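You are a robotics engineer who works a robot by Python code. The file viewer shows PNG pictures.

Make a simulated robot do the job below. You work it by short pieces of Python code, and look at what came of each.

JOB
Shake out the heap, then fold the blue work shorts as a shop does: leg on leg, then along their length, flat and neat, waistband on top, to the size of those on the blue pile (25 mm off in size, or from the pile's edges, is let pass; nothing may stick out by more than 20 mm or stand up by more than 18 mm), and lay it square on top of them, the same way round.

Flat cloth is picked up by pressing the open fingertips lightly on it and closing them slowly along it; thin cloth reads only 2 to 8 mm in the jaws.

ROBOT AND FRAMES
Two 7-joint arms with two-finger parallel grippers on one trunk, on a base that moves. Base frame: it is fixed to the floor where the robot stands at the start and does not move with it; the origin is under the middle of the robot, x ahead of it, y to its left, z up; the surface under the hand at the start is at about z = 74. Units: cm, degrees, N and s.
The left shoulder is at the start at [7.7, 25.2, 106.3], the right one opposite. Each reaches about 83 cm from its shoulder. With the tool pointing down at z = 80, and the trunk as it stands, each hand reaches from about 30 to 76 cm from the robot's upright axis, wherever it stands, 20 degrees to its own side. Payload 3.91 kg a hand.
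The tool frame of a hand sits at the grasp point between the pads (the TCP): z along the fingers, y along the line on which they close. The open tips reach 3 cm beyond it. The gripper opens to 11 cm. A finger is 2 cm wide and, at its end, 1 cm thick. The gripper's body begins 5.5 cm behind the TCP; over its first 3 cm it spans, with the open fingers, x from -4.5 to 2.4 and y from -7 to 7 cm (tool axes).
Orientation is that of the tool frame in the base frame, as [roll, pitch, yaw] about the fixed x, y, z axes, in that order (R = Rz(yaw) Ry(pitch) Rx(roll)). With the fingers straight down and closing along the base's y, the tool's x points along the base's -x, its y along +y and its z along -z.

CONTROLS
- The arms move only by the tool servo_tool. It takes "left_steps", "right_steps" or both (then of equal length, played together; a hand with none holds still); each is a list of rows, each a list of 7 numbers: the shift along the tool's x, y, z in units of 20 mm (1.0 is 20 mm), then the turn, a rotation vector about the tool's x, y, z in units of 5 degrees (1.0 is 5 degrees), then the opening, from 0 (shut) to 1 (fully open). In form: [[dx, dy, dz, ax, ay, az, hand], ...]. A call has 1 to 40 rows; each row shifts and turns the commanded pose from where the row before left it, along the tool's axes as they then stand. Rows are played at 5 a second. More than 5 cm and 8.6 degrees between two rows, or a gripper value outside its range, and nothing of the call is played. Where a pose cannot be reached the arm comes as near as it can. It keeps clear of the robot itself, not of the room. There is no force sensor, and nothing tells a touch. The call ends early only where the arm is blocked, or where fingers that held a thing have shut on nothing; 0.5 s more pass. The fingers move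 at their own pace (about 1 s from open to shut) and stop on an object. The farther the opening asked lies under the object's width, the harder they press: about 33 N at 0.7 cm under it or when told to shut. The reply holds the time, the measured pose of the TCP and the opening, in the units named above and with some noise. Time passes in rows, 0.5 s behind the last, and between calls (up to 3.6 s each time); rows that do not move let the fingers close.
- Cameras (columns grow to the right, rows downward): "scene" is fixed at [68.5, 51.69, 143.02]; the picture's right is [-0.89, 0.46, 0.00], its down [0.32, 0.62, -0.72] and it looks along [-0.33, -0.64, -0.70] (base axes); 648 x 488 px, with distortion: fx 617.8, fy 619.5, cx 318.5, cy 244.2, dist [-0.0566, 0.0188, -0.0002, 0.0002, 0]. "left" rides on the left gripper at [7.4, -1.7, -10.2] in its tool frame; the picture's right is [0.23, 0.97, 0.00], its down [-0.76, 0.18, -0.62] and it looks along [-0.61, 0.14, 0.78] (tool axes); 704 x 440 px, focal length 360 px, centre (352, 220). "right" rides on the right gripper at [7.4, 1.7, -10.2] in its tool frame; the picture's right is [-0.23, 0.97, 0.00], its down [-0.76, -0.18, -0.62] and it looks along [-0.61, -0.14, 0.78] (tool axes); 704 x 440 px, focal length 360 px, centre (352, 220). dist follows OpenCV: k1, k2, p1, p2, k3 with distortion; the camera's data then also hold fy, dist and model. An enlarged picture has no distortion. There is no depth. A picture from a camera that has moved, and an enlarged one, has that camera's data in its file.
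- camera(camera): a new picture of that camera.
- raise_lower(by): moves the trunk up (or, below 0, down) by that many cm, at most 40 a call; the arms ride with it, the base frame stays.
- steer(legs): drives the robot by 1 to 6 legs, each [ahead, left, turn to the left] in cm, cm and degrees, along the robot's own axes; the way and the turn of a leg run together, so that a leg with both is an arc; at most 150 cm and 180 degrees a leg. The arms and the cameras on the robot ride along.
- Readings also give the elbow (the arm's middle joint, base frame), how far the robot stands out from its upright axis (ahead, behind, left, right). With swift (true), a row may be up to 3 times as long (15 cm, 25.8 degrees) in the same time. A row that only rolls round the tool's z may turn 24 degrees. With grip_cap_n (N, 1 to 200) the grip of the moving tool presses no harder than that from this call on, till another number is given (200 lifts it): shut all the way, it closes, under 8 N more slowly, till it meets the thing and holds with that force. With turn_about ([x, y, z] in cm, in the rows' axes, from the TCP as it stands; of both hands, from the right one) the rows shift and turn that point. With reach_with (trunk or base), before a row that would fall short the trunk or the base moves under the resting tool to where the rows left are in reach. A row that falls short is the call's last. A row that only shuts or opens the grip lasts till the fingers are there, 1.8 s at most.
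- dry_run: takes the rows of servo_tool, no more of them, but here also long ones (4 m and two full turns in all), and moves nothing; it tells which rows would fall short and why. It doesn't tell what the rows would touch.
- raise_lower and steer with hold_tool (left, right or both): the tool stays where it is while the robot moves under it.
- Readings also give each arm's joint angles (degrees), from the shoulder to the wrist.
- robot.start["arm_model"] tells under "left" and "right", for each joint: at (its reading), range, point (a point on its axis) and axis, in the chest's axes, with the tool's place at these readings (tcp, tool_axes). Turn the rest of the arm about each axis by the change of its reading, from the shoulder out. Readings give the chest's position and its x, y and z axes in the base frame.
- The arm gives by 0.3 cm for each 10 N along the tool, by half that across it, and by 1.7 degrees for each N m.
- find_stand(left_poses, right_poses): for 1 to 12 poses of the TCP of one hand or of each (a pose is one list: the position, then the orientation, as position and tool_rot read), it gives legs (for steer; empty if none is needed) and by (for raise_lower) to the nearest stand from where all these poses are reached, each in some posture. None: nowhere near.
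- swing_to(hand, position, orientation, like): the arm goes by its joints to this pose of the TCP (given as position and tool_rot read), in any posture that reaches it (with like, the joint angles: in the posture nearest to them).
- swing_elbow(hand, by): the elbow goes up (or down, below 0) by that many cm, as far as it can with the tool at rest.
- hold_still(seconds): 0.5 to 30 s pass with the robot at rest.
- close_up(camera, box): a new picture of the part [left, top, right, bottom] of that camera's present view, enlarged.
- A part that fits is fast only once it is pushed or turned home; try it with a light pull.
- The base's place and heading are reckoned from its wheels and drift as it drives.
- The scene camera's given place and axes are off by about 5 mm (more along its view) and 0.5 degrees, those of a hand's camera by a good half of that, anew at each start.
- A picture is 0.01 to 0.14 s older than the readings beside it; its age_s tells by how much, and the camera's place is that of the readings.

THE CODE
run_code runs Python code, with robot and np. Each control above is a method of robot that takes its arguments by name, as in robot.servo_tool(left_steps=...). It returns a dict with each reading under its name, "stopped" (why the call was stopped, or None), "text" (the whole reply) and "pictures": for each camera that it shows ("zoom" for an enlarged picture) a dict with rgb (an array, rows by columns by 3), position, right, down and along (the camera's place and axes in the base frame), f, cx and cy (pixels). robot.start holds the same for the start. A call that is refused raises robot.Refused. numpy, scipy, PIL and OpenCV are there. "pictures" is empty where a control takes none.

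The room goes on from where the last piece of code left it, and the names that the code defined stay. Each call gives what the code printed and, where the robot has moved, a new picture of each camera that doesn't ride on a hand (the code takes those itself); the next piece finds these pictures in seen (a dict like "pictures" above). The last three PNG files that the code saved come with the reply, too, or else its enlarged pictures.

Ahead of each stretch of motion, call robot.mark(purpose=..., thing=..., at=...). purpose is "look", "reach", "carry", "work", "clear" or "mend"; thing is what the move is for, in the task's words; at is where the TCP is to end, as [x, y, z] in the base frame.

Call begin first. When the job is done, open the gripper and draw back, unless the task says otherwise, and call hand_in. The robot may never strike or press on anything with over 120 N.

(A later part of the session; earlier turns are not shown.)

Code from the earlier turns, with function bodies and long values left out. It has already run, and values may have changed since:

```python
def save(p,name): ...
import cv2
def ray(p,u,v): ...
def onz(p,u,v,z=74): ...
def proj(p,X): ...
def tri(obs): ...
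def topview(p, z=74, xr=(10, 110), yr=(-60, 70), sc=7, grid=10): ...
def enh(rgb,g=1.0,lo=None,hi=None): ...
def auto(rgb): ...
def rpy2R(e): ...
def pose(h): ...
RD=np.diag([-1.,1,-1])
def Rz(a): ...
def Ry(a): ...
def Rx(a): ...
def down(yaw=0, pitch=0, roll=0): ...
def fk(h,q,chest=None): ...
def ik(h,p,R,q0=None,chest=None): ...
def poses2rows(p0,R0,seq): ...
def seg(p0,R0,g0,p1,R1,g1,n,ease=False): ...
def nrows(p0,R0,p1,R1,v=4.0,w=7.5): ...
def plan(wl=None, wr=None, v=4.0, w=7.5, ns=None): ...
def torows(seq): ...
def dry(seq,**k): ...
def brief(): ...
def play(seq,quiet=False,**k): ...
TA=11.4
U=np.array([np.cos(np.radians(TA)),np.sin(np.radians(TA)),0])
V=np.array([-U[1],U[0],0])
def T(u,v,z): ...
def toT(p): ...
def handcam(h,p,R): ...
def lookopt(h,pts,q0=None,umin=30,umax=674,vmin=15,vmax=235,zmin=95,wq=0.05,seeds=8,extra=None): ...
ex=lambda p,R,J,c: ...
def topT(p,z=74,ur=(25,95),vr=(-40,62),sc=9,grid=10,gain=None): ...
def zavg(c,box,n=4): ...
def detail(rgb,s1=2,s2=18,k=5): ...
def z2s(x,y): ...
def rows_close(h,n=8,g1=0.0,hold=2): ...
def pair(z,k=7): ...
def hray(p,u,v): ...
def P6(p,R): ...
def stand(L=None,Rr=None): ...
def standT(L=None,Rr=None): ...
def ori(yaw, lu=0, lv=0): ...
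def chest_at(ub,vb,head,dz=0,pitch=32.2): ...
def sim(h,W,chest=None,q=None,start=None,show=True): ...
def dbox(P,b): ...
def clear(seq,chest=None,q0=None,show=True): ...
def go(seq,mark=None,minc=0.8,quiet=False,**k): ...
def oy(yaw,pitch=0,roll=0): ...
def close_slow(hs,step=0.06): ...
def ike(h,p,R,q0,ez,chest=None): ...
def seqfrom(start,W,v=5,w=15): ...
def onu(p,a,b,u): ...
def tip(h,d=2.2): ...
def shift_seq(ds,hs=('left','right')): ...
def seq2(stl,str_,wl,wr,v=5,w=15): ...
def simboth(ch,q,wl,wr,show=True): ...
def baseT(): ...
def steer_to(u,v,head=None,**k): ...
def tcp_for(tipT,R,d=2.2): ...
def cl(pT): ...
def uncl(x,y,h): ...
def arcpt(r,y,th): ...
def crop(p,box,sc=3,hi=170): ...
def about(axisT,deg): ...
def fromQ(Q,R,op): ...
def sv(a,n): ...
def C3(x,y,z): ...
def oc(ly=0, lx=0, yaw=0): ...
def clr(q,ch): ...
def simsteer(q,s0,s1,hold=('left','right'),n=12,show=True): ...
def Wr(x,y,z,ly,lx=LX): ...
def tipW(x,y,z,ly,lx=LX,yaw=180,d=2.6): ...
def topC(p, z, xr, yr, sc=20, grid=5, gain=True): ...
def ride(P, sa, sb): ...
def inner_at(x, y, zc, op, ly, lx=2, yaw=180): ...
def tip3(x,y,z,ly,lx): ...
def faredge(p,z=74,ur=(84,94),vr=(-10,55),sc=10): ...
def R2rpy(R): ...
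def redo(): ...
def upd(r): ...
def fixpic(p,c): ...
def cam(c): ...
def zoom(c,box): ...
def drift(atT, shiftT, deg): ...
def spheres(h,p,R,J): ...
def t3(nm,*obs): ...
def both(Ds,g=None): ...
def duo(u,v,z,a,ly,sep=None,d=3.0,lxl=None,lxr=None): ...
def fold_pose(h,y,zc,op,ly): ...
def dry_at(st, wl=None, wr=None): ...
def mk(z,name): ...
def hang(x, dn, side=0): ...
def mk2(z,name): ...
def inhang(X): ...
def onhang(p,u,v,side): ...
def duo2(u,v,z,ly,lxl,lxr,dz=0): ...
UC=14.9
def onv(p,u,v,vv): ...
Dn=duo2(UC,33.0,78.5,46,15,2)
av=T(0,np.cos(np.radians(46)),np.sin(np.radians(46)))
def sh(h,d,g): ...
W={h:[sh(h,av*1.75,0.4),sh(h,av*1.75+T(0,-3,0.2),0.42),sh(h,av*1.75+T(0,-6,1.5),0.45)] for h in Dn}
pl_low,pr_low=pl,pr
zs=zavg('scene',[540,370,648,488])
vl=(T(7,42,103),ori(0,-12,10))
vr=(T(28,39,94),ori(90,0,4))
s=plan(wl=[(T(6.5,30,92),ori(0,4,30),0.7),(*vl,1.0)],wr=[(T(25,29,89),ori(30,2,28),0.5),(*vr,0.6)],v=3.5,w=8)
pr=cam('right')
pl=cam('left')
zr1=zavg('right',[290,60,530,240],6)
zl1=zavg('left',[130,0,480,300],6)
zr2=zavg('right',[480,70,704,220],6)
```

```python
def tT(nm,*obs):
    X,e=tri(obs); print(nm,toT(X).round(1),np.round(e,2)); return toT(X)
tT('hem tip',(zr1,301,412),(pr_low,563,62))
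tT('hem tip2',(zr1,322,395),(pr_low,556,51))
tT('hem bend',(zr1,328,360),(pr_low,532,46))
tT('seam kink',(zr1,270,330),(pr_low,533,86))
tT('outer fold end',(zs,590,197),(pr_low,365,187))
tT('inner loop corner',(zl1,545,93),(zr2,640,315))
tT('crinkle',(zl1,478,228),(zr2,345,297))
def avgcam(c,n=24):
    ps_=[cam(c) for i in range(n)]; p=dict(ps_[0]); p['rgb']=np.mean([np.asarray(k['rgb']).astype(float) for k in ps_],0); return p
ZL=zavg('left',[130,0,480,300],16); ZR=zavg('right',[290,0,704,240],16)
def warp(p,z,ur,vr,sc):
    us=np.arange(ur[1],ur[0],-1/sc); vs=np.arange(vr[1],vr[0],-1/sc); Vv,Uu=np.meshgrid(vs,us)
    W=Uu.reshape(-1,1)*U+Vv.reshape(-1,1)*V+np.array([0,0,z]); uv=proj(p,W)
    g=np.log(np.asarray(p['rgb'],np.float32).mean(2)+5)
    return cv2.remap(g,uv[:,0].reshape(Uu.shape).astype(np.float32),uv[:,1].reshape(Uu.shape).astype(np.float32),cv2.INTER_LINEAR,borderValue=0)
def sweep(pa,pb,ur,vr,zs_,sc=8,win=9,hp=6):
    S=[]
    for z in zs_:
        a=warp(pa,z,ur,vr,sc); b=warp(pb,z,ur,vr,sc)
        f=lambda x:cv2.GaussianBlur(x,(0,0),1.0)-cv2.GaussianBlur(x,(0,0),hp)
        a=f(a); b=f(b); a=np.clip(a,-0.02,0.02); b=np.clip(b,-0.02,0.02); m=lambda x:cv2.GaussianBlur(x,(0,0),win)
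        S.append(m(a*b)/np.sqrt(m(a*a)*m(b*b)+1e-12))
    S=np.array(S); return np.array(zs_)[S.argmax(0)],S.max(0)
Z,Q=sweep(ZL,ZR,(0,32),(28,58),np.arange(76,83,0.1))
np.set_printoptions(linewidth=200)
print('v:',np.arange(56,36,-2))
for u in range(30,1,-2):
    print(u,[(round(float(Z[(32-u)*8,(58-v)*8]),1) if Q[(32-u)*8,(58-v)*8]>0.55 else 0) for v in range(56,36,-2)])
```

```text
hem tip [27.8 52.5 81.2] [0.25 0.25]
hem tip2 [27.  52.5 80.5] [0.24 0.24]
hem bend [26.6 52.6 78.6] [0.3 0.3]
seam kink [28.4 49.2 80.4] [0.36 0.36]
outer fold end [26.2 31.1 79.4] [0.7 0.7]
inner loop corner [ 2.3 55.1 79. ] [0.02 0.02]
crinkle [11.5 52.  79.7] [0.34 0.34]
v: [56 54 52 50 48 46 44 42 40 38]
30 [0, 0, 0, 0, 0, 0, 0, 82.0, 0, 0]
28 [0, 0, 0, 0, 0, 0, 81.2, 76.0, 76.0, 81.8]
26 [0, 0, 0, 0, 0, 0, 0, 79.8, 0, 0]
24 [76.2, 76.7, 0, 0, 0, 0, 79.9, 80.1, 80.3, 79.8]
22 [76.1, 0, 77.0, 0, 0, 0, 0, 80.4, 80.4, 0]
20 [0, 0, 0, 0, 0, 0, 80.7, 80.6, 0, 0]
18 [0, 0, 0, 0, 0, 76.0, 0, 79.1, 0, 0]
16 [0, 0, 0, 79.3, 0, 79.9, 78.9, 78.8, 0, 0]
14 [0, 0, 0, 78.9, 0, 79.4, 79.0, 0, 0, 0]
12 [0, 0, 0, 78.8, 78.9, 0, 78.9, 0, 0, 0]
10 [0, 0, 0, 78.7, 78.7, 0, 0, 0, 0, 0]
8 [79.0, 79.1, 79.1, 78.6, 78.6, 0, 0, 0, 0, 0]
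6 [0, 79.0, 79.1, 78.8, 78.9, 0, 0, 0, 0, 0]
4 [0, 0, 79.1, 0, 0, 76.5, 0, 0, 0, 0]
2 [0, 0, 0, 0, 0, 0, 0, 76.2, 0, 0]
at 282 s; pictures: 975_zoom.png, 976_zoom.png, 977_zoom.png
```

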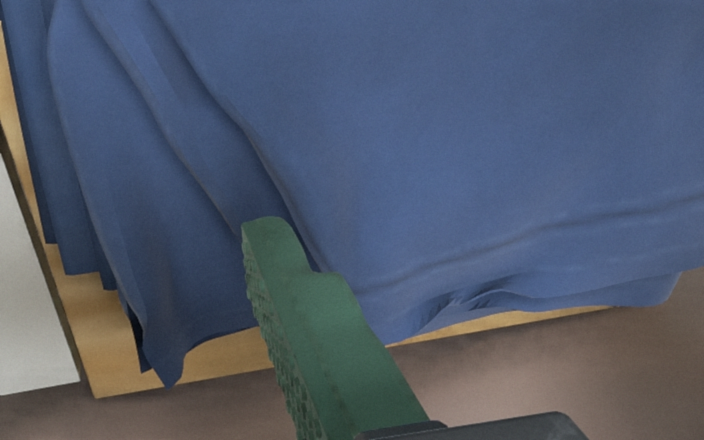

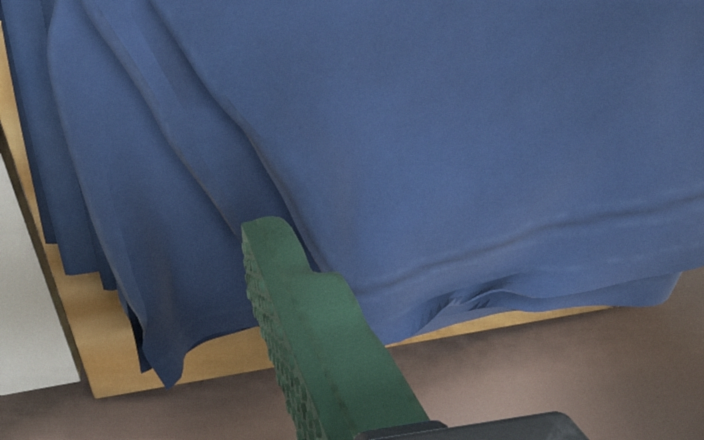

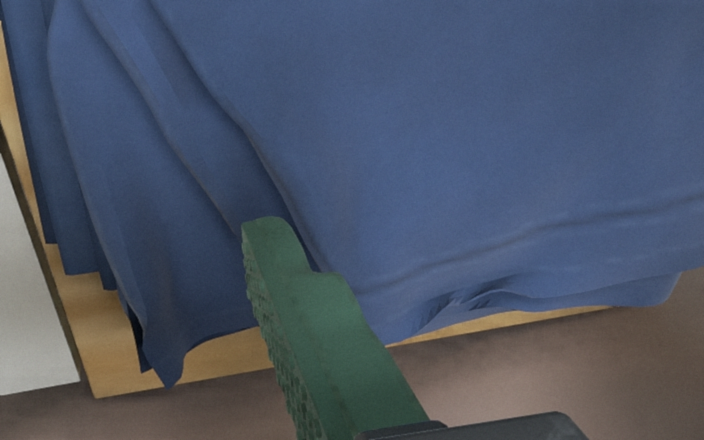

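```python
def look(az,lean): return Rz(TA+az)@Ry(-lean)@RD
R=look(125,52); print(toT(R[:,2]),toT(R[:,0]))
for az in (115,125,140):
    print(az); sim('right',[(T(37,38,88),look((az+90)/2,26)),(T(42,36,81.5),look(az,52))])
```

```text
[-0.45  0.65 -0.62] [ 0.35 -0.5  -0.79]
115
r [37. 38. 88.] q [ 137.   51. -111.  109. -104.   59. -131.] err 0.0 elb [ 61.  10. 111.] wr [ 39.  30. 105.]
r [42. 36. 82.] q [ 118.   70. -110.  117. -144.   26. -127.] err 0.0 elb [ 67.   1. 104.] wr [48. 22. 93.]
125
r [37. 38. 88.] q [ 137.   52. -111.  109. -102.   58. -138.] err 0.0 elb [ 62.   9. 111.] wr [ 39.  30. 105.]
r [42. 36. 82.] q [ 124.   70. -116.  113. -119.   16. -157.] err 0.0 elb [ 67.   1. 105.] wr [51. 24. 93.]
140
r [37. 38. 88.] q [ 136.   53. -110.  108.  -98.   56. -149.] err 0.0 elb [ 62.   9. 111.] wr [ 41.  30. 105.]
r [42. 36. 82.] q [ 145.   61. -145.  111. -106.    1. -170.] err 3.5 elb [ 65.   4. 111.] wr [51. 24. 92.]
at 282 s; pictures: none, as the robot has not moved
```

```python
lk=(T(42,35,81.5),look(118,52))
s=plan(wr=[(T(37,37,89),look(104,26),0.85),(*lk,1.0)],v=3.5,w=8)
ok=go(s,('look','flared side of the folded blue work shorts',lk[0]),minc=1.0)
pS=cam('right'); sv((255*np.clip(np.asarray(pS['rgb'])/200.,0,1)**0.8)[::-1,::-1],'r.png'); print(toT(pS['position']))
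```

```text
rows 8 {'r:table': (5.2, 7), 'r:stand': (5.0, 7)} {'r': [120.0, 72.0, -112.0, 118.0, -141.0, 23.0, -132.0]}
left [-1.43, 42.47, 103.03] [169.7, -12.0, -168.65] open 10.99 q [138.8, 8.0, -89.5, 67.0, 89.0, -104.1, -31.9] elbow [-18.56, 18.5, 115.8]
right [34.29, 42.64, 81.66] [-179.3, 51.9, -50.15] open 10.96 q [121.1, 71.9, -112.9, 117.9, -141.1, 23.6, -132.1] elbow [66.21, 13.24, 104.89]
t 284.0 chest [13.41, -10.31, 107.34] base [14.45, -16.08, 99.45] stopped None
[46.49 23.06 82.19]
at 284 s; pictures: scene, r.png
```

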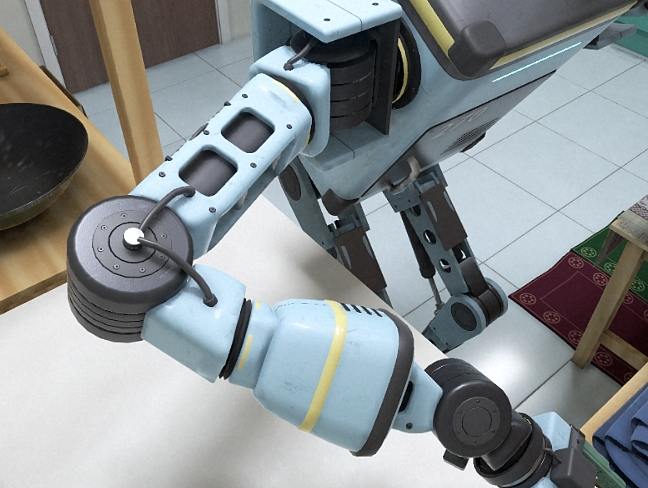

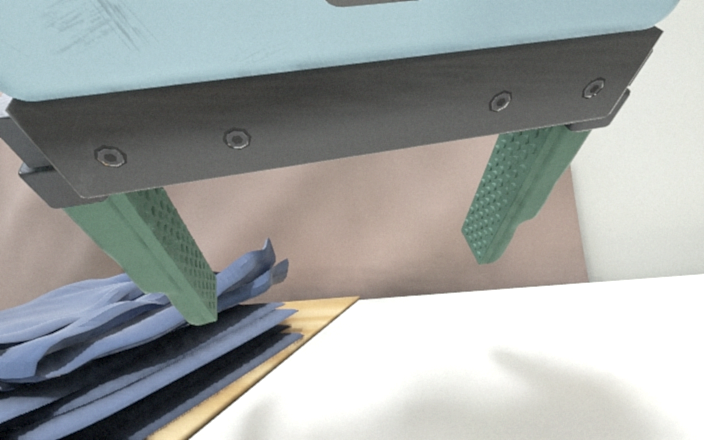

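```python
ZS=zavg('right',[380,0,704,230],8); a=(255*np.clip((np.asarray(ZS['rgb'])-10)/200.,0,1)**0.8); sv(a[::-1,::-1],'r.png'); print(a.shape)
ZS2=zavg('right',[390,90,530,215],8); a=(255*np.clip((np.asarray(ZS2['rgb'])-10)/200.,0,1)**0.8); sv(a[::-1,::-1],'r2.png')
```

```text
(440, 704, 3)
at 284 s; pictures: r.png, r2.png
```

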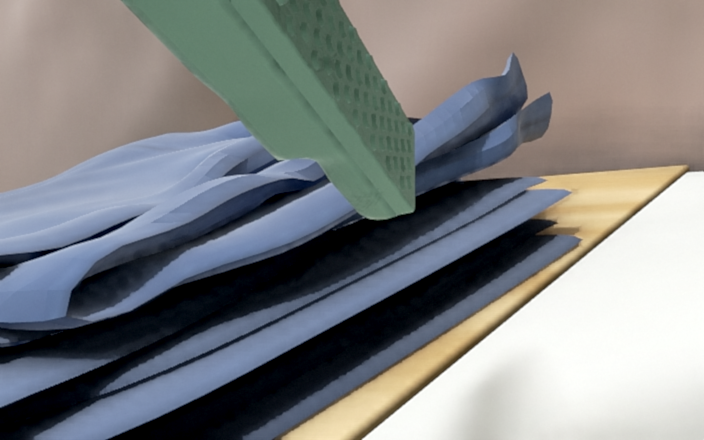

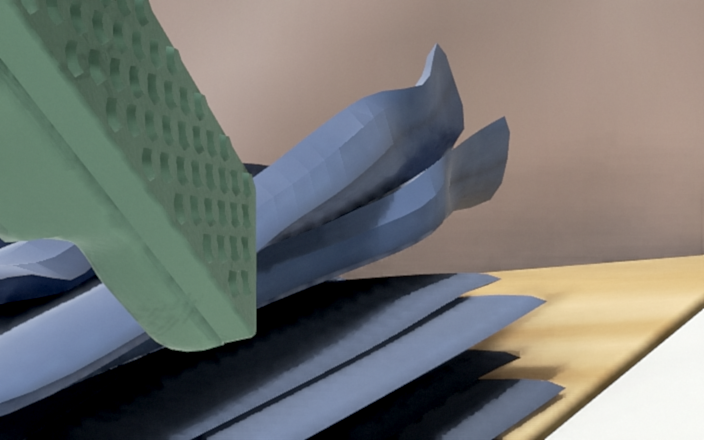

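```python
fl=lambda z,x,y:(z,703-x,439-y)
tT('top tip',fl(ZS2,437,44),(zr1,301,412))
tT('bottom tip',fl(ZS2,505,117),(zr1,262,390))
tT('pile up top leg',fl(ZS2,500,279),(zr1,208,270))
tT('pile up low leg',fl(ZS2,546,299),(zr1,152,249))
tT('pile low',fl(ZS2,563,386),(zr1,124,204))
def onu_(p,u,v,uu):
    o,d=ray(p,u,v); return toT(o+d*(uu-o@U)/(d@U))
for nm,px,uu in [('seam hump',(385,92),28.6),('seam mid',(260,178),29.4),('bot edge',(440,225),29.3),('bot edge',(260,308),29.4)]: print(nm,onu_(*fl(ZS2,*px),uu).round(1))
for nm,px,uu in [('leg edge',(320,235),29.6),('leg edge',(150,305),29.5),('leg edge',(70,328),28.8),('inner flap edge',(215,178),26),('inner flap edge',(75,280),28),('outer flap edge',(215,143),23.5),('silh',(170,135),20),('silh',(240,122),18),('silh',(10,192),15)]: print(nm,onu_(*fl(ZS,*px),uu).round(1))
```

```text
top tip [27.6 52.1 81.8] [0.04 0.04]
bottom tip [28.9 52.7 79.6] [0.09 0.09]
pile up top leg [30.1 49.4 76.1] [0.14 0.14]
pile up low leg [31.9 48.1 75.8] [0.12 0.12]
pile low [32.7 46.9 74.2] [0.15 0.15]
seam hump [28.6 48.  80.9]
seam mid [29.4 42.5 79.9]
bot edge [29.3 48.2 77.6]
bot edge [29.4 41.9 77.6]
leg edge [29.6 37.7 77.8]
leg edge [29.5 33.2 77.8]
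leg edge [28.8 32.1 77.9]
inner flap edge [26.  37.6 79.7]
inner flap edge [28.  32.7 78.7]
outer flap edge [23.5 39.6 80.6]
silh [20.  40.5 81. ]
silh [18.  44.8 80.8]
silh [15. 38. 80.]
at 284 s; pictures: none, as the robot has not moved
```

```python
FING=False
def tp(u,v,z,R): return (T(u,v,z)-R[:,2]*3,R)
RL=ori(0,20,0); RR=ori(0,-14,0)
wl=[(*tp(7,43,92,ori(0,6,4)),1.0),(*tp(6.5,44.5,82,RL),1.0),(*tp(6.5,44.5,78.3,RL),1.0)]
wr=[(*tp(33,40,87,look(70,18)),0.8),(*tp(18,44.3,83.5,RR),0.68),(*tp(17.5,44.3,78.6,RR),0.68)]
s=plan(wl=wl,wr=wr,v=3.5,w=8,ns=[0,0,4]); print(wl[-1][0][2],wr[-1][0][2])
ok=go(s,('work','folded blue work shorts',wr[-1][0]),minc=1.0)
pr=cam('right'); sv(255*np.clip(np.asarray(pr['rgb'])/200.,0,1)**0.8,'r.png')
pl=cam('left'); sv(255*np.clip(np.asarray(pl['rgb'])/200.,0,1)**0.8,'l.png')
```

```text
81.11907786235773 81.51088717882799
rows 22 {'arms': (4.5, 21)} {'l': [111.0, 21.0, -83.0, 67.0, 93.0, -74.0, -44.0], 'r': [118.0, 14.0, -95.0, 61.0, -80.0, 73.0, -47.0]}
left [-3.38, 44.68, 81.27] [179.8, 20.1, -168.55] open 10.99 q [110.2, 20.6, -81.7, 67.2, 91.8, -74.5, -44.0] elbow [-25.71, 16.93, 100.09]
right [9.09, 46.95, 81.54] [-179.9, -14.0, -168.55] open 7.46 q [117.8, 13.6, -94.2, 60.9, -81.0, 73.6, -46.6] elbow [37.49, 28.79, 103.61]
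t 288.8 chest [13.42, -10.37, 107.39] base [14.44, -16.08, 99.45] stopped None
at 289 s; pictures: scene, r.png, l.png
```

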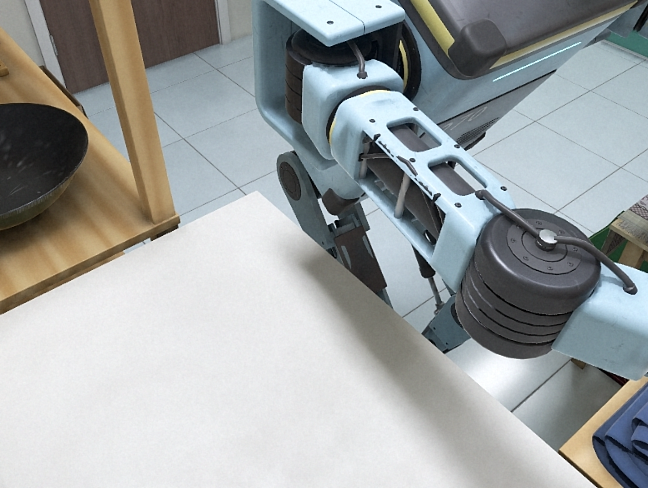

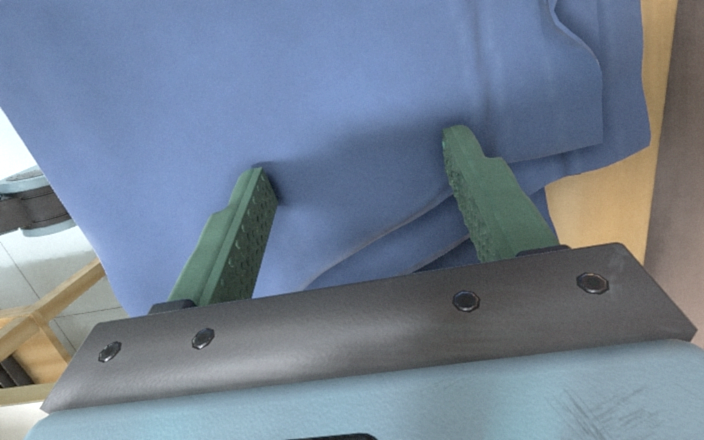

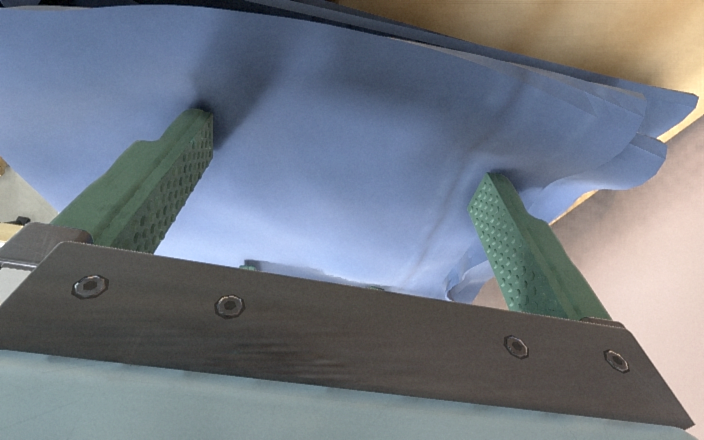

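```python
Lp=(*tp(6.5,44.5,78.2,RL),1.0)
wr=[(*tp(18.5,44.4,78.45,RR),None),(*tp(23,44.9,78.3,RR),None),(*tp(26,45.3,77.8,RR),None),(*tp(28.3,45.5,77.4,RR),None)]
s=plan(wl=[Lp]*4,wr=wr,v=1.2); print(wr[-1][0][2])
ok=go(s,('work','folded blue work shorts',wr[-1][0]),minc=1.0)
pr=cam('right'); sv(255*np.clip(np.asarray(pr['rgb'])/200.,0,1)**0.8,'r.png')
pl=cam('left'); sv(255*np.clip(np.asarray(pl['rgb'])/200.,0,1)**0.8,'l.png')
```

```text
80.310887178828
rows 10 {'arms': (5.4, 0)} {'l': [110.0, 20.0, -82.0, 67.0, 92.0, -74.0, -44.0], 'r': [116.0, 25.0, -94.0, 62.0, -80.0, 74.0, -57.0]}
left [-3.43, 44.7, 81.19] [-180.0, 20.2, -168.55] open 10.99 q [110.8, 20.5, -82.9, 66.9, 93.0, -73.9, -44.3] elbow [-25.68, 17.02, 100.3]
right [19.34, 50.27, 80.43] [-180.0, -14.4, -168.55] open 7.46 q [117.1, 24.9, -94.7, 61.9, -78.6, 73.7, -57.4] elbow [44.07, 28.19, 103.21]
t 291.3 chest [13.39, -10.39, 107.39] base [14.44, -16.08, 99.45] stopped None
at 291 s; pictures: scene, r.png, l.png
```

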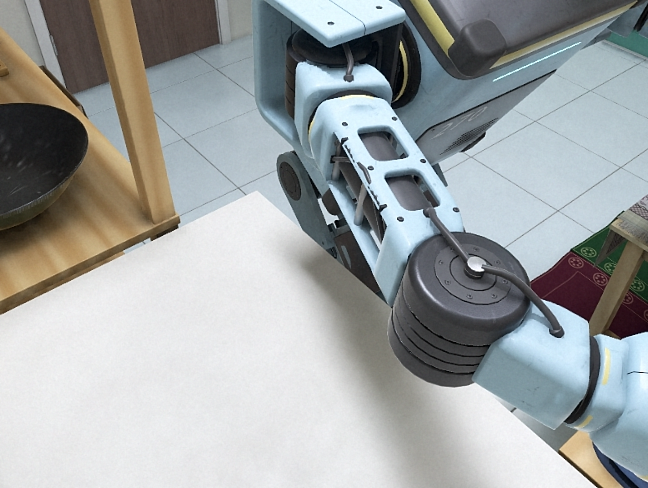

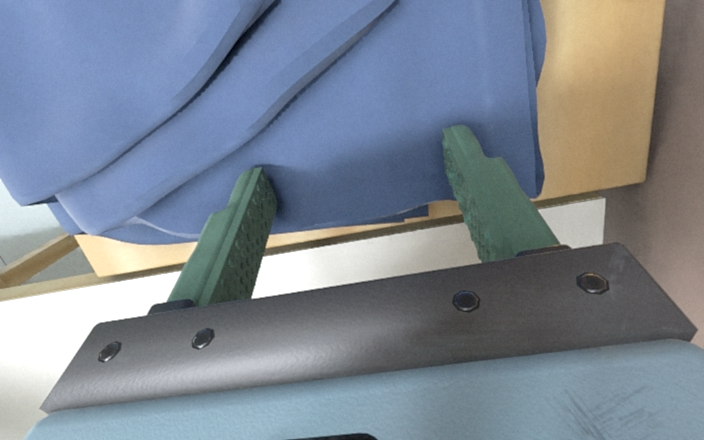

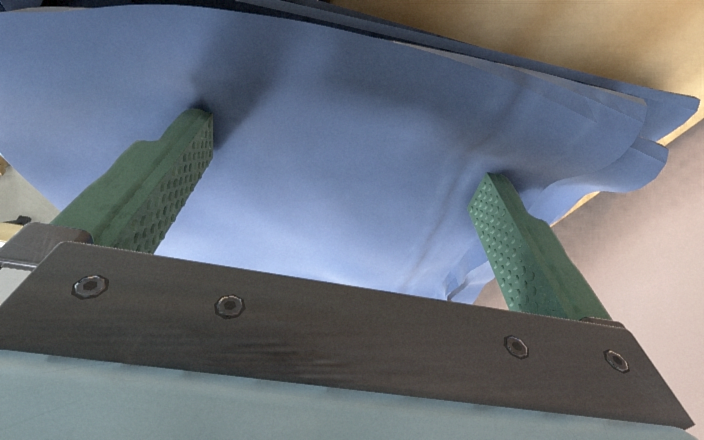

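```python
wr=[(*tp(30,45.8,77.2,RR),None),(*tp(31.5,46,76.8,RR),None),(*tp(33.5,46,76.6,RR),None),(*tp(36,45,79,RR),None)]
s=plan(wr=wr,v=1.0,ns=[0,0,0,2])
ok=go(s,('work','hem corner of the blue work shorts',wr[-2][0]),minc=0.5)
pr=cam('right'); sv(255*np.clip(np.asarray(pr['rgb'])/200.,0,1)**0.8,'r.png')
pl=cam('left'); sv(255*np.clip(np.asarray(pl['rgb'])/200.,0,1)**0.8,'l.png')
```

```text
rows 11 {} {'r': [118.0, 33.0, -94.0, 64.0, -77.0, 77.0, -64.0]}
left [-3.43, 44.7, 81.17] [-180.0, 20.1, -168.55] open 10.99 q [110.8, 20.6, -82.9, 66.9, 93.0, -73.9, -44.3] elbow [-25.68, 17.02, 100.3]
right [27.31, 51.42, 81.83] [179.9, -13.8, -168.55] open 7.46 q [118.0, 33.6, -93.5, 63.8, -78.1, 76.8, -63.9] elbow [48.98, 27.0, 103.89]
t 294.0 chest [13.42, -10.37, 107.39] base [14.44, -16.08, 99.45] stopped None
at 294 s; pictures: scene, r.png, l.png
```

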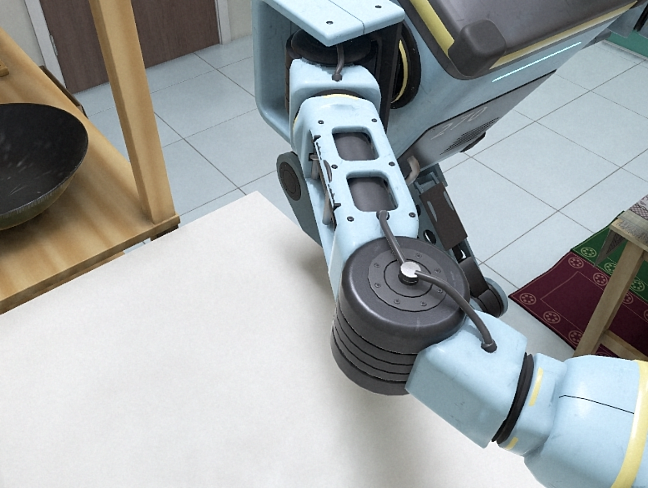

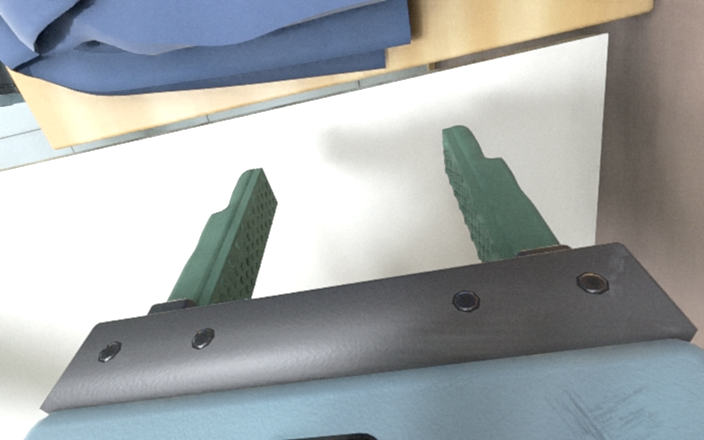

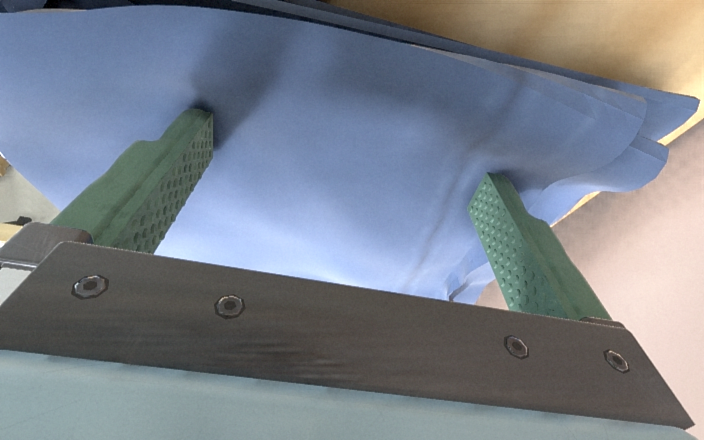

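```python
lk=(T(44,34,81.5),look(121,52))
s=plan(wr=[(T(41,40,85),look(60,14),0.3),(*lk,0.0)],v=3.5,w=8)
ok=go(s,('look','flared side of the folded blue work shorts',lk[0]),minc=1.0)
ZS=zavg('right',[380,0,704,230],8); a=(255*np.clip((np.asarray(ZS['rgb'])-10)/200.,0,1)**0.8); sv(a[::-1,::-1],'r.png')
print(toT(ZS['position']))
```

```text
rows 18 {'r:table': (5.2, 17)} {'r': [121.0, 76.0, -113.0, 117.0, -127.0, 19.0, -149.0]}
left [-3.44, 44.72, 81.17] [-180.0, 20.1, -168.55] open 10.99 q [110.9, 20.6, -82.9, 66.9, 93.0, -74.0, -44.3] elbow [-25.68, 17.02, 100.3]
right [36.34, 41.98, 81.57] [180.0, 51.7, -47.55] open 0.0 q [119.9, 75.6, -111.3, 116.7, -125.8, 19.8, -150.7] elbow [67.37, 11.37, 104.72]
t 298.1 chest [13.42, -10.35, 107.31] base [14.44, -16.08, 99.45] stopped None
[49.03 22.3  82.18]
at 298 s; pictures: scene, r.png
```

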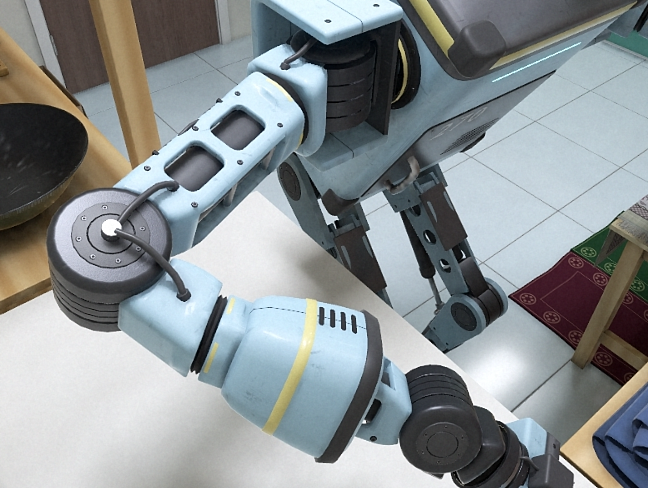

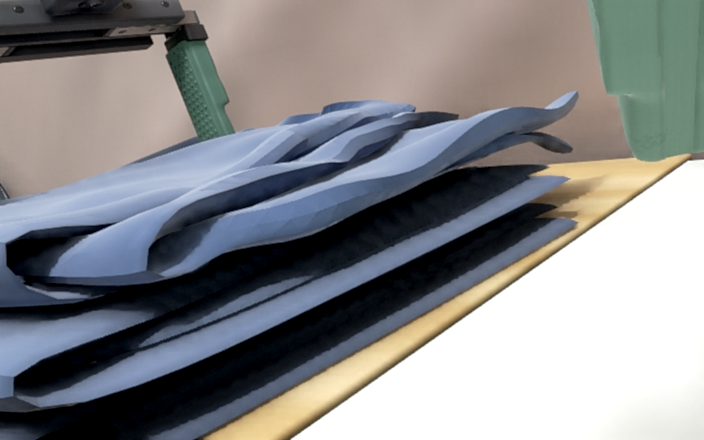

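```python
for nm,px,uus in [('top tip',(577,93),(29.5,30.5,31.5)),('seam hump',(500,108),(29.5,30.5)),('bottom tip',(572,150),(30,31)),('leg edge',(330,182),(30,31)),('leg under',(300,232),(30.5,)),('inner flap',(255,168),(26,27)),('outer flap',(290,135),(23,24)),('silh',(385,101),(15,20)),('silh',(330,104),(12,20)),('silh',(190,140),(15,22)),('silh',(60,190),(15,24)),('fold top',(10,243),(26,27))]:
    print(nm,[onu_(*fl(ZS,*px),uu).round(1).tolist() for uu in uus])
def zlines(z,im,uu,v0,v1,zs_):
    im=np.ascontiguousarray(im.astype(np.uint8))
    for zz in zs_:
        P=proj(z,np.array([T(uu,v,zz) for v in np.linspace(v0,v1,20)])); P=np.array([703,439])-P
        cv2.polylines(im,[P.astype(np.int32)],False,(255,60,60),1); cv2.putText(im,str(zz),tuple(int(x) for x in P[-1]),0,0.4,(255,0,0),1)
    return im
sv(zlines(ZS,a[::-1,::-1],30.5,30,54,(77,78,79,80,81)),'r.png')
zs=zavg('scene',[540,370,648,488]); sv(auto(np.asarray(zs['rgb'])),'zs.png')
```

```text
top tip [[29.5, 53.7, 78.8], [30.5, 52.1, 79.0], [31.5, 50.5, 79.2]]
seam hump [[29.5, 47.2, 79.3], [30.5, 45.9, 79.5]]
bottom tip [[30.0, 51.5, 76.3], [31.0, 49.9, 76.6]]
leg edge [[30.0, 37.7, 78.8], [31.0, 36.9, 79.0]]
leg under [[30.5, 36.0, 77.8]]
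inner flap [[26.0, 38.1, 79.5], [27.0, 37.4, 79.6]]
outer flap [[23.0, 41.9, 80.0], [24.0, 41.1, 80.1]]
silh [[15.0, 54.7, 79.9], [20.0, 49.9, 80.2]]
silh [[12.0, 53.2, 80.3], [20.0, 46.5, 80.7]]
silh [[15.0, 42.9, 80.3], [22.0, 38.6, 80.7]]
silh [[15.0, 37.7, 79.5], [24.0, 33.6, 80.2]]
fold top [[26.0, 31.5, 79.4], [27.0, 31.1, 79.5]]
at 298 s; pictures: r.png, zs.png
```

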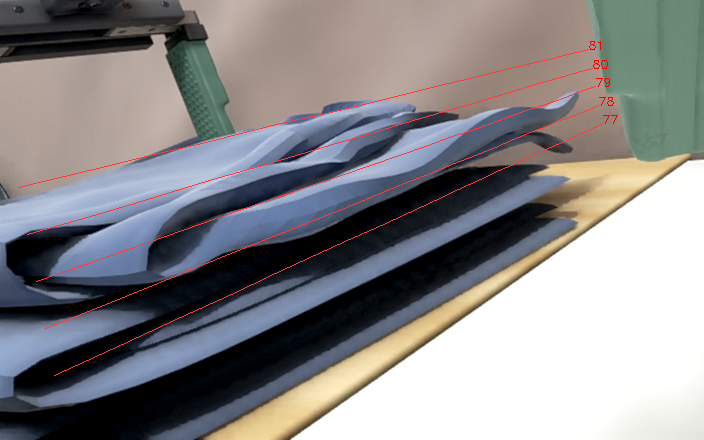

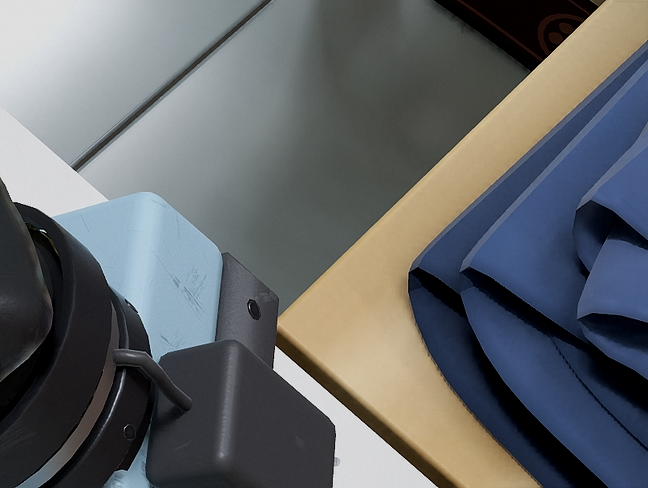

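```python
for nm,P in [('stand corner',T(33.3,59.5,74)),('pile top leg',T(30.1,49.4,76.1)),('pile low leg',T(31.9,48.1,75.8)),('pile low',T(32.7,46.9,74.2)),('stand near',T(33.3,35,74))]:
    print(nm,(np.array([703,439])-proj(ZS,P)[0]).round())
Z2=zavg('right',[470,110,660,215],10); a2=(255*np.clip((np.asarray(Z2['rgb'])-10)/200.,0,1)**0.8)[::-1,::-1]
im=np.ascontiguousarray(a2.astype(np.uint8))
def seg3(im,z,pts,col,lab):
    P=np.array([703,439])-proj(z,np.array([T(*p) for p in pts])); cv2.polylines(im,[P.astype(np.int32)],False,col,1); cv2.putText(im,lab,tuple(int(x) for x in P[-1]),0,0.4,col,1)
seg3(im,Z2,[(2,31,80),(1.5,54,80)],(255,0,0),'centre80')
seg3(im,Z2,[(1.5,53,80),(11,52.5,80),(20,54.5,80)],(255,255,0),'waist80')
seg3(im,Z2,[(26.5,31,80),(24,40,80),(20.3,49,80),(20,54.5,80)],(0,255,0),'seam80')
sv(im,'r.png'); sv(a2,'r2.png')
```

```text
stand corner [697. 149.]
pile top leg [552. 165.]
pile low leg [571. 176.]
pile low [579. 220.]
stand near [368. 386.]
at 298 s; pictures: r.png, r2.png
```

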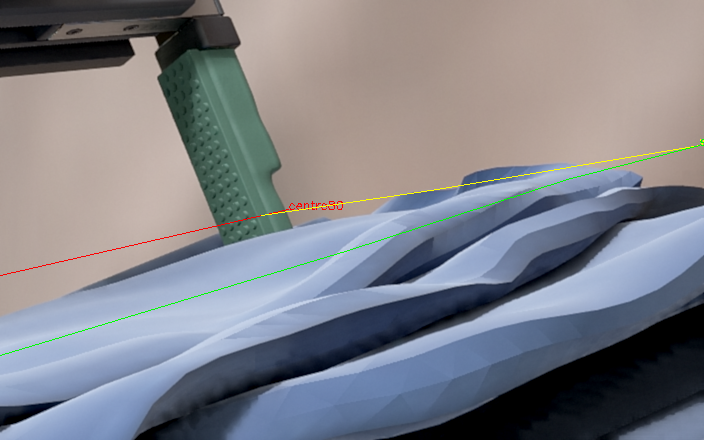

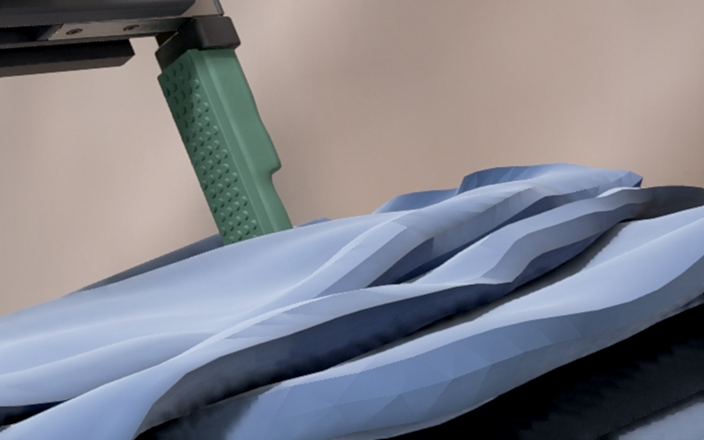

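```python
az=20; e=np.array([np.cos(np.radians(az)),np.sin(np.radians(az))]); RS=Rz(TA+az)@Ry(12)@RD
print(toT(RS[:,2]))
def st_(c,s,zc,g=None): 
    p=np.array(c)+e*(s-1); return (*tp(p[0],p[1],zc+0.21,RS),g)
c=(23.1,41.0)
Lp=(*tp(6.5,44.5,78.05,RL),1.0)
wr=[(*tp(34,38,86,look(75,22)),0.3),st_(c,-4.5,83,0.55),st_(c,-4,78.3,0.55)]
s=plan(wl=[Lp]*3,wr=wr,v=3.5,w=8,ns=[0,0,3])
ok=go(s,('work','side seam of the blue work shorts',wr[-1][0]),minc=1.0,quiet=True)
if ok:
    wr=[st_(c,-3,77.95),st_(c,0,77.85),st_(c,1.8,77.55),st_(c,3.2,77.2)]
    s=plan(wr=wr,v=1.0); print(wr[-1][0][2])
    ok=go(s,('work','side seam of the blue work shorts',wr[-1][0]),minc=0.5)
pr=cam('right'); sv(255*np.clip(np.asarray(pr['rgb'])/200.,0,1)**0.8,'r.png')
pl=cam('left'); sv(255*np.clip(np.asarray(pl['rgb'])/200.,0,1)**0.8,'l.png')
```

```text
[-0.2  -0.07 -0.98]
rows 18 {'arms': (4.4, 17)} {'l': [111.0, 21.0, -83.0, 67.0, 93.0, -74.0, -44.0], 'r': [117.0, 19.0, -92.0, 73.0, -84.0, 78.0, -59.0]}
80.34444280220141
rows 10 {'arms': (4.8, 0)} {'r': [115.0, 24.0, -91.0, 69.0, -84.0, 79.0, -69.0]}
left [-3.36, 44.74, 81.09] [179.9, 20.1, -168.55] open 10.99 q [110.7, 20.3, -83.0, 66.5, 92.8, -73.8, -44.5] elbow [-25.59, 17.04, 100.29]
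right [16.86, 46.16, 80.64] [179.9, -12.4, -148.35] open 6.01 q [114.8, 23.9, -90.3, 68.7, -83.5, 79.8, -68.7] elbow [43.48, 28.22, 102.3]
t 304.6 chest [13.4, -10.45, 107.43] base [14.44, -16.08, 99.45] stopped None
at 305 s; pictures: scene, r.png, l.png
```

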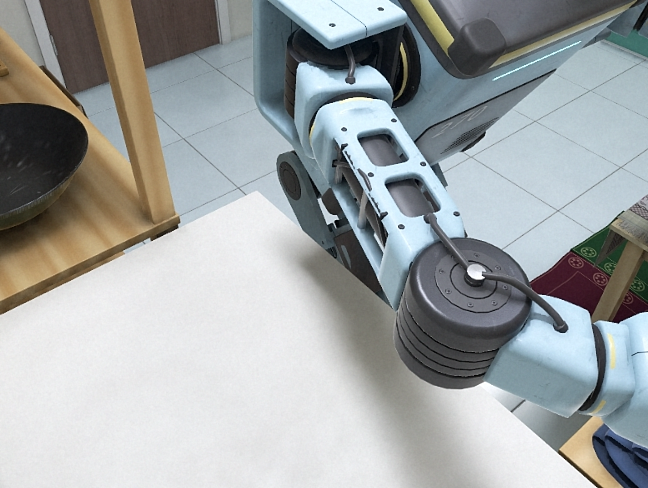

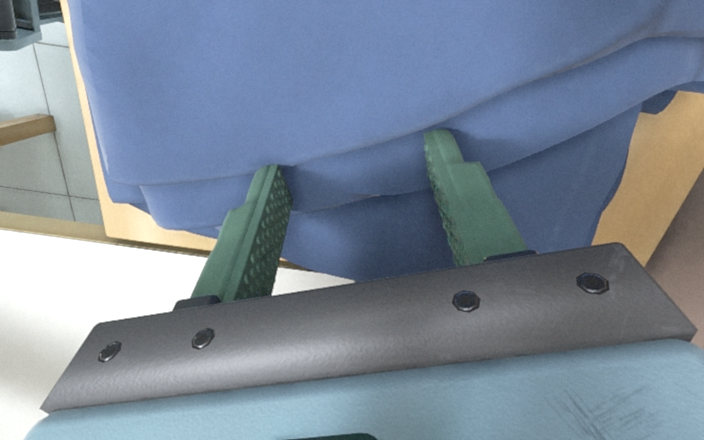

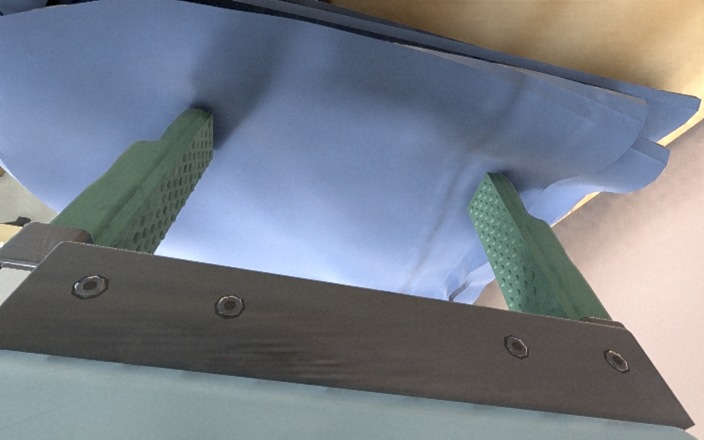

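```python
wr=[st_(c,4.4,77.1),st_(c,5.6,77.0),st_(c,6.5,80)]
s=plan(wr=wr,v=1.2,ns=[0,0,2]); ok=go(s,('work','side seam of the blue work shorts',wr[-2][0]),minc=0.5,quiet=True)
R0=ori(0,0,0)
wl=[(*tp(6.5,44.5,81.5,RL),1.0),(*tp(11.8,48.4,84,R0),0.06)]
wr=[(*tp(33,41,84.5,look(40,0)),0.4),(*lk,0.0)]
s=plan(wl=wl,wr=wr,v=3.5,w=8)
if ok: ok=go(s,('work','waistband of the blue work shorts',wl[-1][0]),minc=1.0)
pl=cam('left'); sv(255*np.clip(np.asarray(pl['rgb'])/200.,0,1)**0.8,'l.png')
Z2=zavg('right',[400,70,704,230],10); a2=(255*np.clip((np.asarray(Z2['rgb'])-10)/200.,0,1)**0.8)[::-1,::-1]
def guide(z,a):
    im=np.ascontiguousarray(a.astype(np.uint8))
    seg3(im,z,[(2,31,80),(1.5,54,80)],(255,0,0),'centre80')
    seg3(im,z,[(1.5,53,80),(11,52.5,80),(20,54.5,80)],(255,255,0),'waist80')
    seg3(im,z,[(27,31,80),(24.7,40,80),(21,49,80),(20.5,54.5,80)],(0,255,0),'seam80')
    seg3(im,z,[(27,31.5,80),(2,31.5,80)],(0,255,255),'fold80')
    return im
sv(guide(Z2,a2),'r.png')
```

```text
rows 7 {} {'r': [117.0, 26.0, -89.0, 66.0, -82.0, 83.0, -73.0]}
rows 15 {'l:lwall': (4.8, 14), 'r:table': (5.2, 14)} {'l': [122.0, -13.0, -90.0, 19.0, 89.0, -90.0, -57.0], 'r': [115.0, 76.0, -106.0, 116.0, -125.0, 20.0, -152.0]}
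left [1.99, 49.67, 86.4] [-179.8, -0.4, -168.95] open 0.63 q [121.1, -11.7, -88.3, 21.2, 87.6, -90.0, -55.5] elbow [-7.4, 20.38, 105.71]
right [36.4, 42.04, 81.59] [179.8, 51.8, -47.65] open 0.0 q [113.0, 76.3, -103.3, 116.6, -123.8, 21.0, -153.9] elbow [67.54, 10.95, 103.89]
t 311.9 chest [13.41, -10.31, 107.31] base [14.44, -16.08, 99.45] stopped None
at 312 s; pictures: scene, l.png, r.png
```

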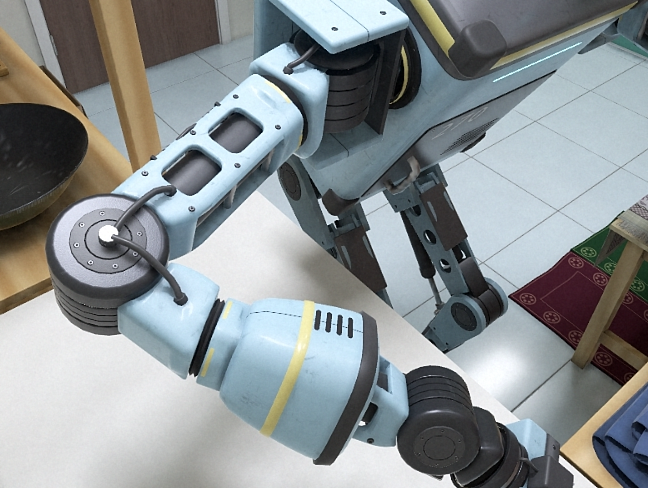

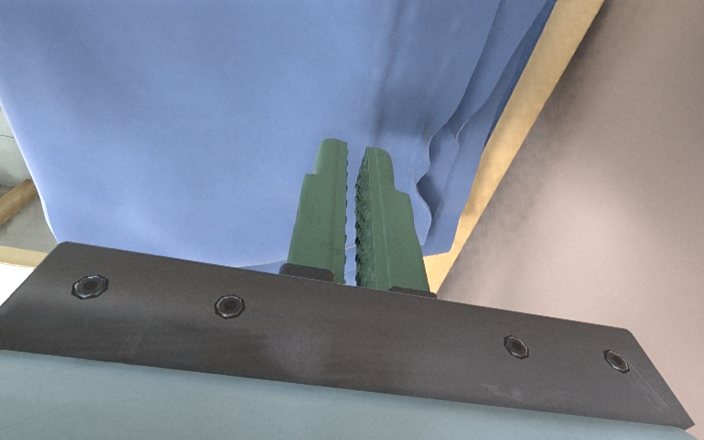

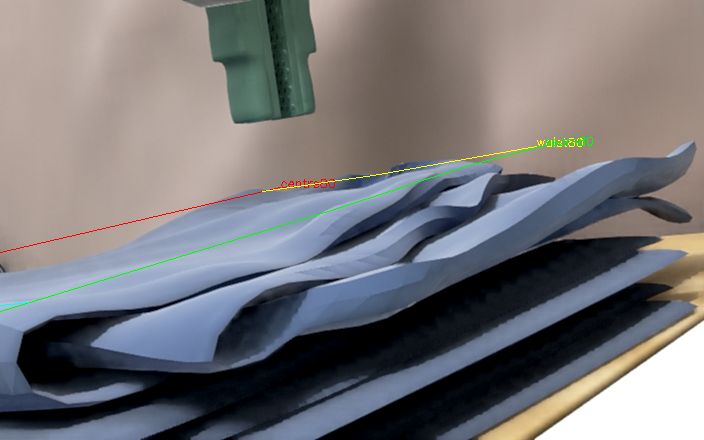

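```python
for nm,px,uus in [('top tip',(695,143),(29.5,30.5,31.5)),('seam hump',(600,163),(29.5,30.5)),('leg edge',(410,263),(30,31)),('inner flap',(440,208),(23,24)),('inner flap',(250,290),(27,28)),('outer flap',(330,208),(22.5,23.5)),('outer flap',(420,170),(20.5,21.5)),('waist corner',(500,168),(20,21)),('crinkle',(400,163),(13,14)),('centre',(230,194),(3,5)),('fold top',(25,332),(26,27)),('fold',(60,265),(10,20))]:
    print(nm,[onu_(*fl(Z2,*px),uu).round(1).tolist() for uu in uus])
sv(topT(pl,79.7,(0,25),(42,60),sc=30,grid=2),'t.png')
Z3=zavg('right',[430,120,620,210],10); a3=(255*np.clip((np.asarray(Z3['rgb'])-10)/200.,0,1)**0.8)[::-1,::-1]; sv(a3,'r.png')
```

```text
top tip [[29.5, 53.7, 79.2], [30.5, 52.1, 79.3], [31.5, 50.5, 79.5]]
seam hump [[29.5, 47.1, 79.6], [30.5, 45.8, 79.7]]
leg edge [[30.0, 38.0, 78.6], [31.0, 37.2, 78.8]]
inner flap [[23.0, 45.5, 78.9], [24.0, 44.6, 79.0]]
inner flap [[27.0, 35.8, 78.8], [28.0, 35.2, 79.0]]
outer flap [[22.5, 41.6, 79.9], [23.5, 40.8, 80.0]]
outer flap [[20.5, 47.1, 80.3], [21.5, 46.2, 80.4]]
waist corner [[20.0, 51.9, 79.5], [21.0, 50.9, 79.6]]
crinkle [[13.0, 52.5, 80.4], [14.0, 51.7, 80.4]]
centre [[3.0, 50.3, 80.3], [5.0, 49.1, 80.4]]
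fold top [[26.0, 31.8, 79.3], [27.0, 31.4, 79.4]]
fold [[10.0, 39.7, 79.4], [20.0, 35.2, 80.1]]
at 312 s; pictures: t.png, r.png
```

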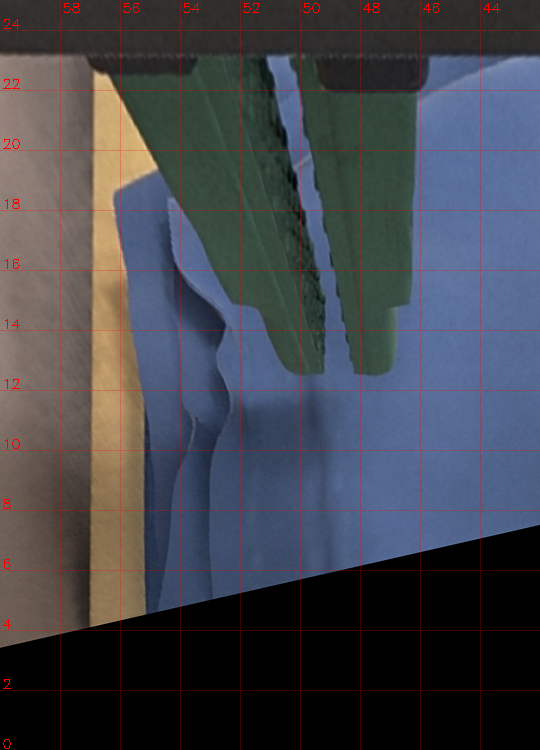

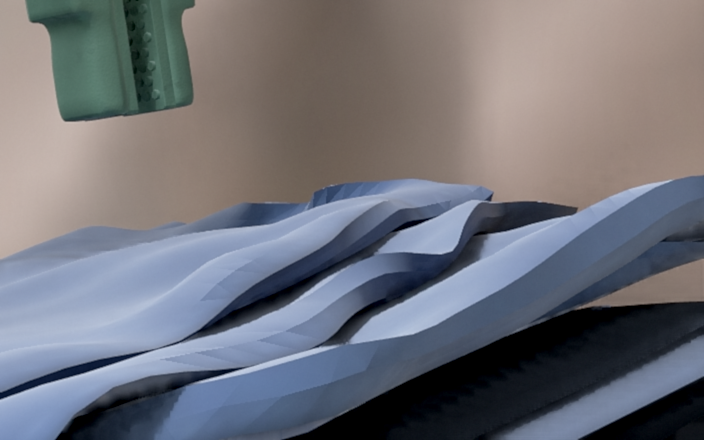

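```python
print((np.array([703,439])-proj(Z3,tip('left',3))[0]).round())
b=baseT(); pl0=pl
robot.mark(purpose='reach',thing='waistband of the blue work shorts',at=[float(x) for x in pose('left')[0]])
r=steer_to(b[0],b[1]+6.5,b[2],hold_tool='left'); brief()
pl=cam('left')
sv(np.hstack([topT(pl0,79.7,(0,25),(42,60),sc=24,grid=2),topT(pl,79.7,(0,25),(42,60),sc=24,grid=2)]),'t.png')
pS=cam('right'); sv((255*np.clip(np.asarray(pS['rgb'])/200.,0,1)**0.8)[::-1,::-1],'r.png')
```

```text
[156. 116.]
base [ 10.8 -12.4  88.1] L [11.8  48.22 86.39] R [44.1  40.43 81.64] 0.63 0.0 None
left [2.04, 49.6, 86.39] [-179.7, -0.2, -168.95] open 0.63 q [121.0, 4.9, -89.4, 61.2, 88.8, -90.2, -32.1] elbow [-18.26, 26.49, 105.6]
right [35.24, 48.35, 81.64] [179.8, 51.8, -47.75] open 0.0 q [113.1, 76.3, -103.4, 116.5, -123.4, 21.1, -154.3] elbow [66.29, 17.26, 103.9]
t 314.2 chest [12.16, -4.01, 107.33] base [13.0, -10.05, 99.55] stopped None
at 314 s; pictures: scene, t.png, r.png
```

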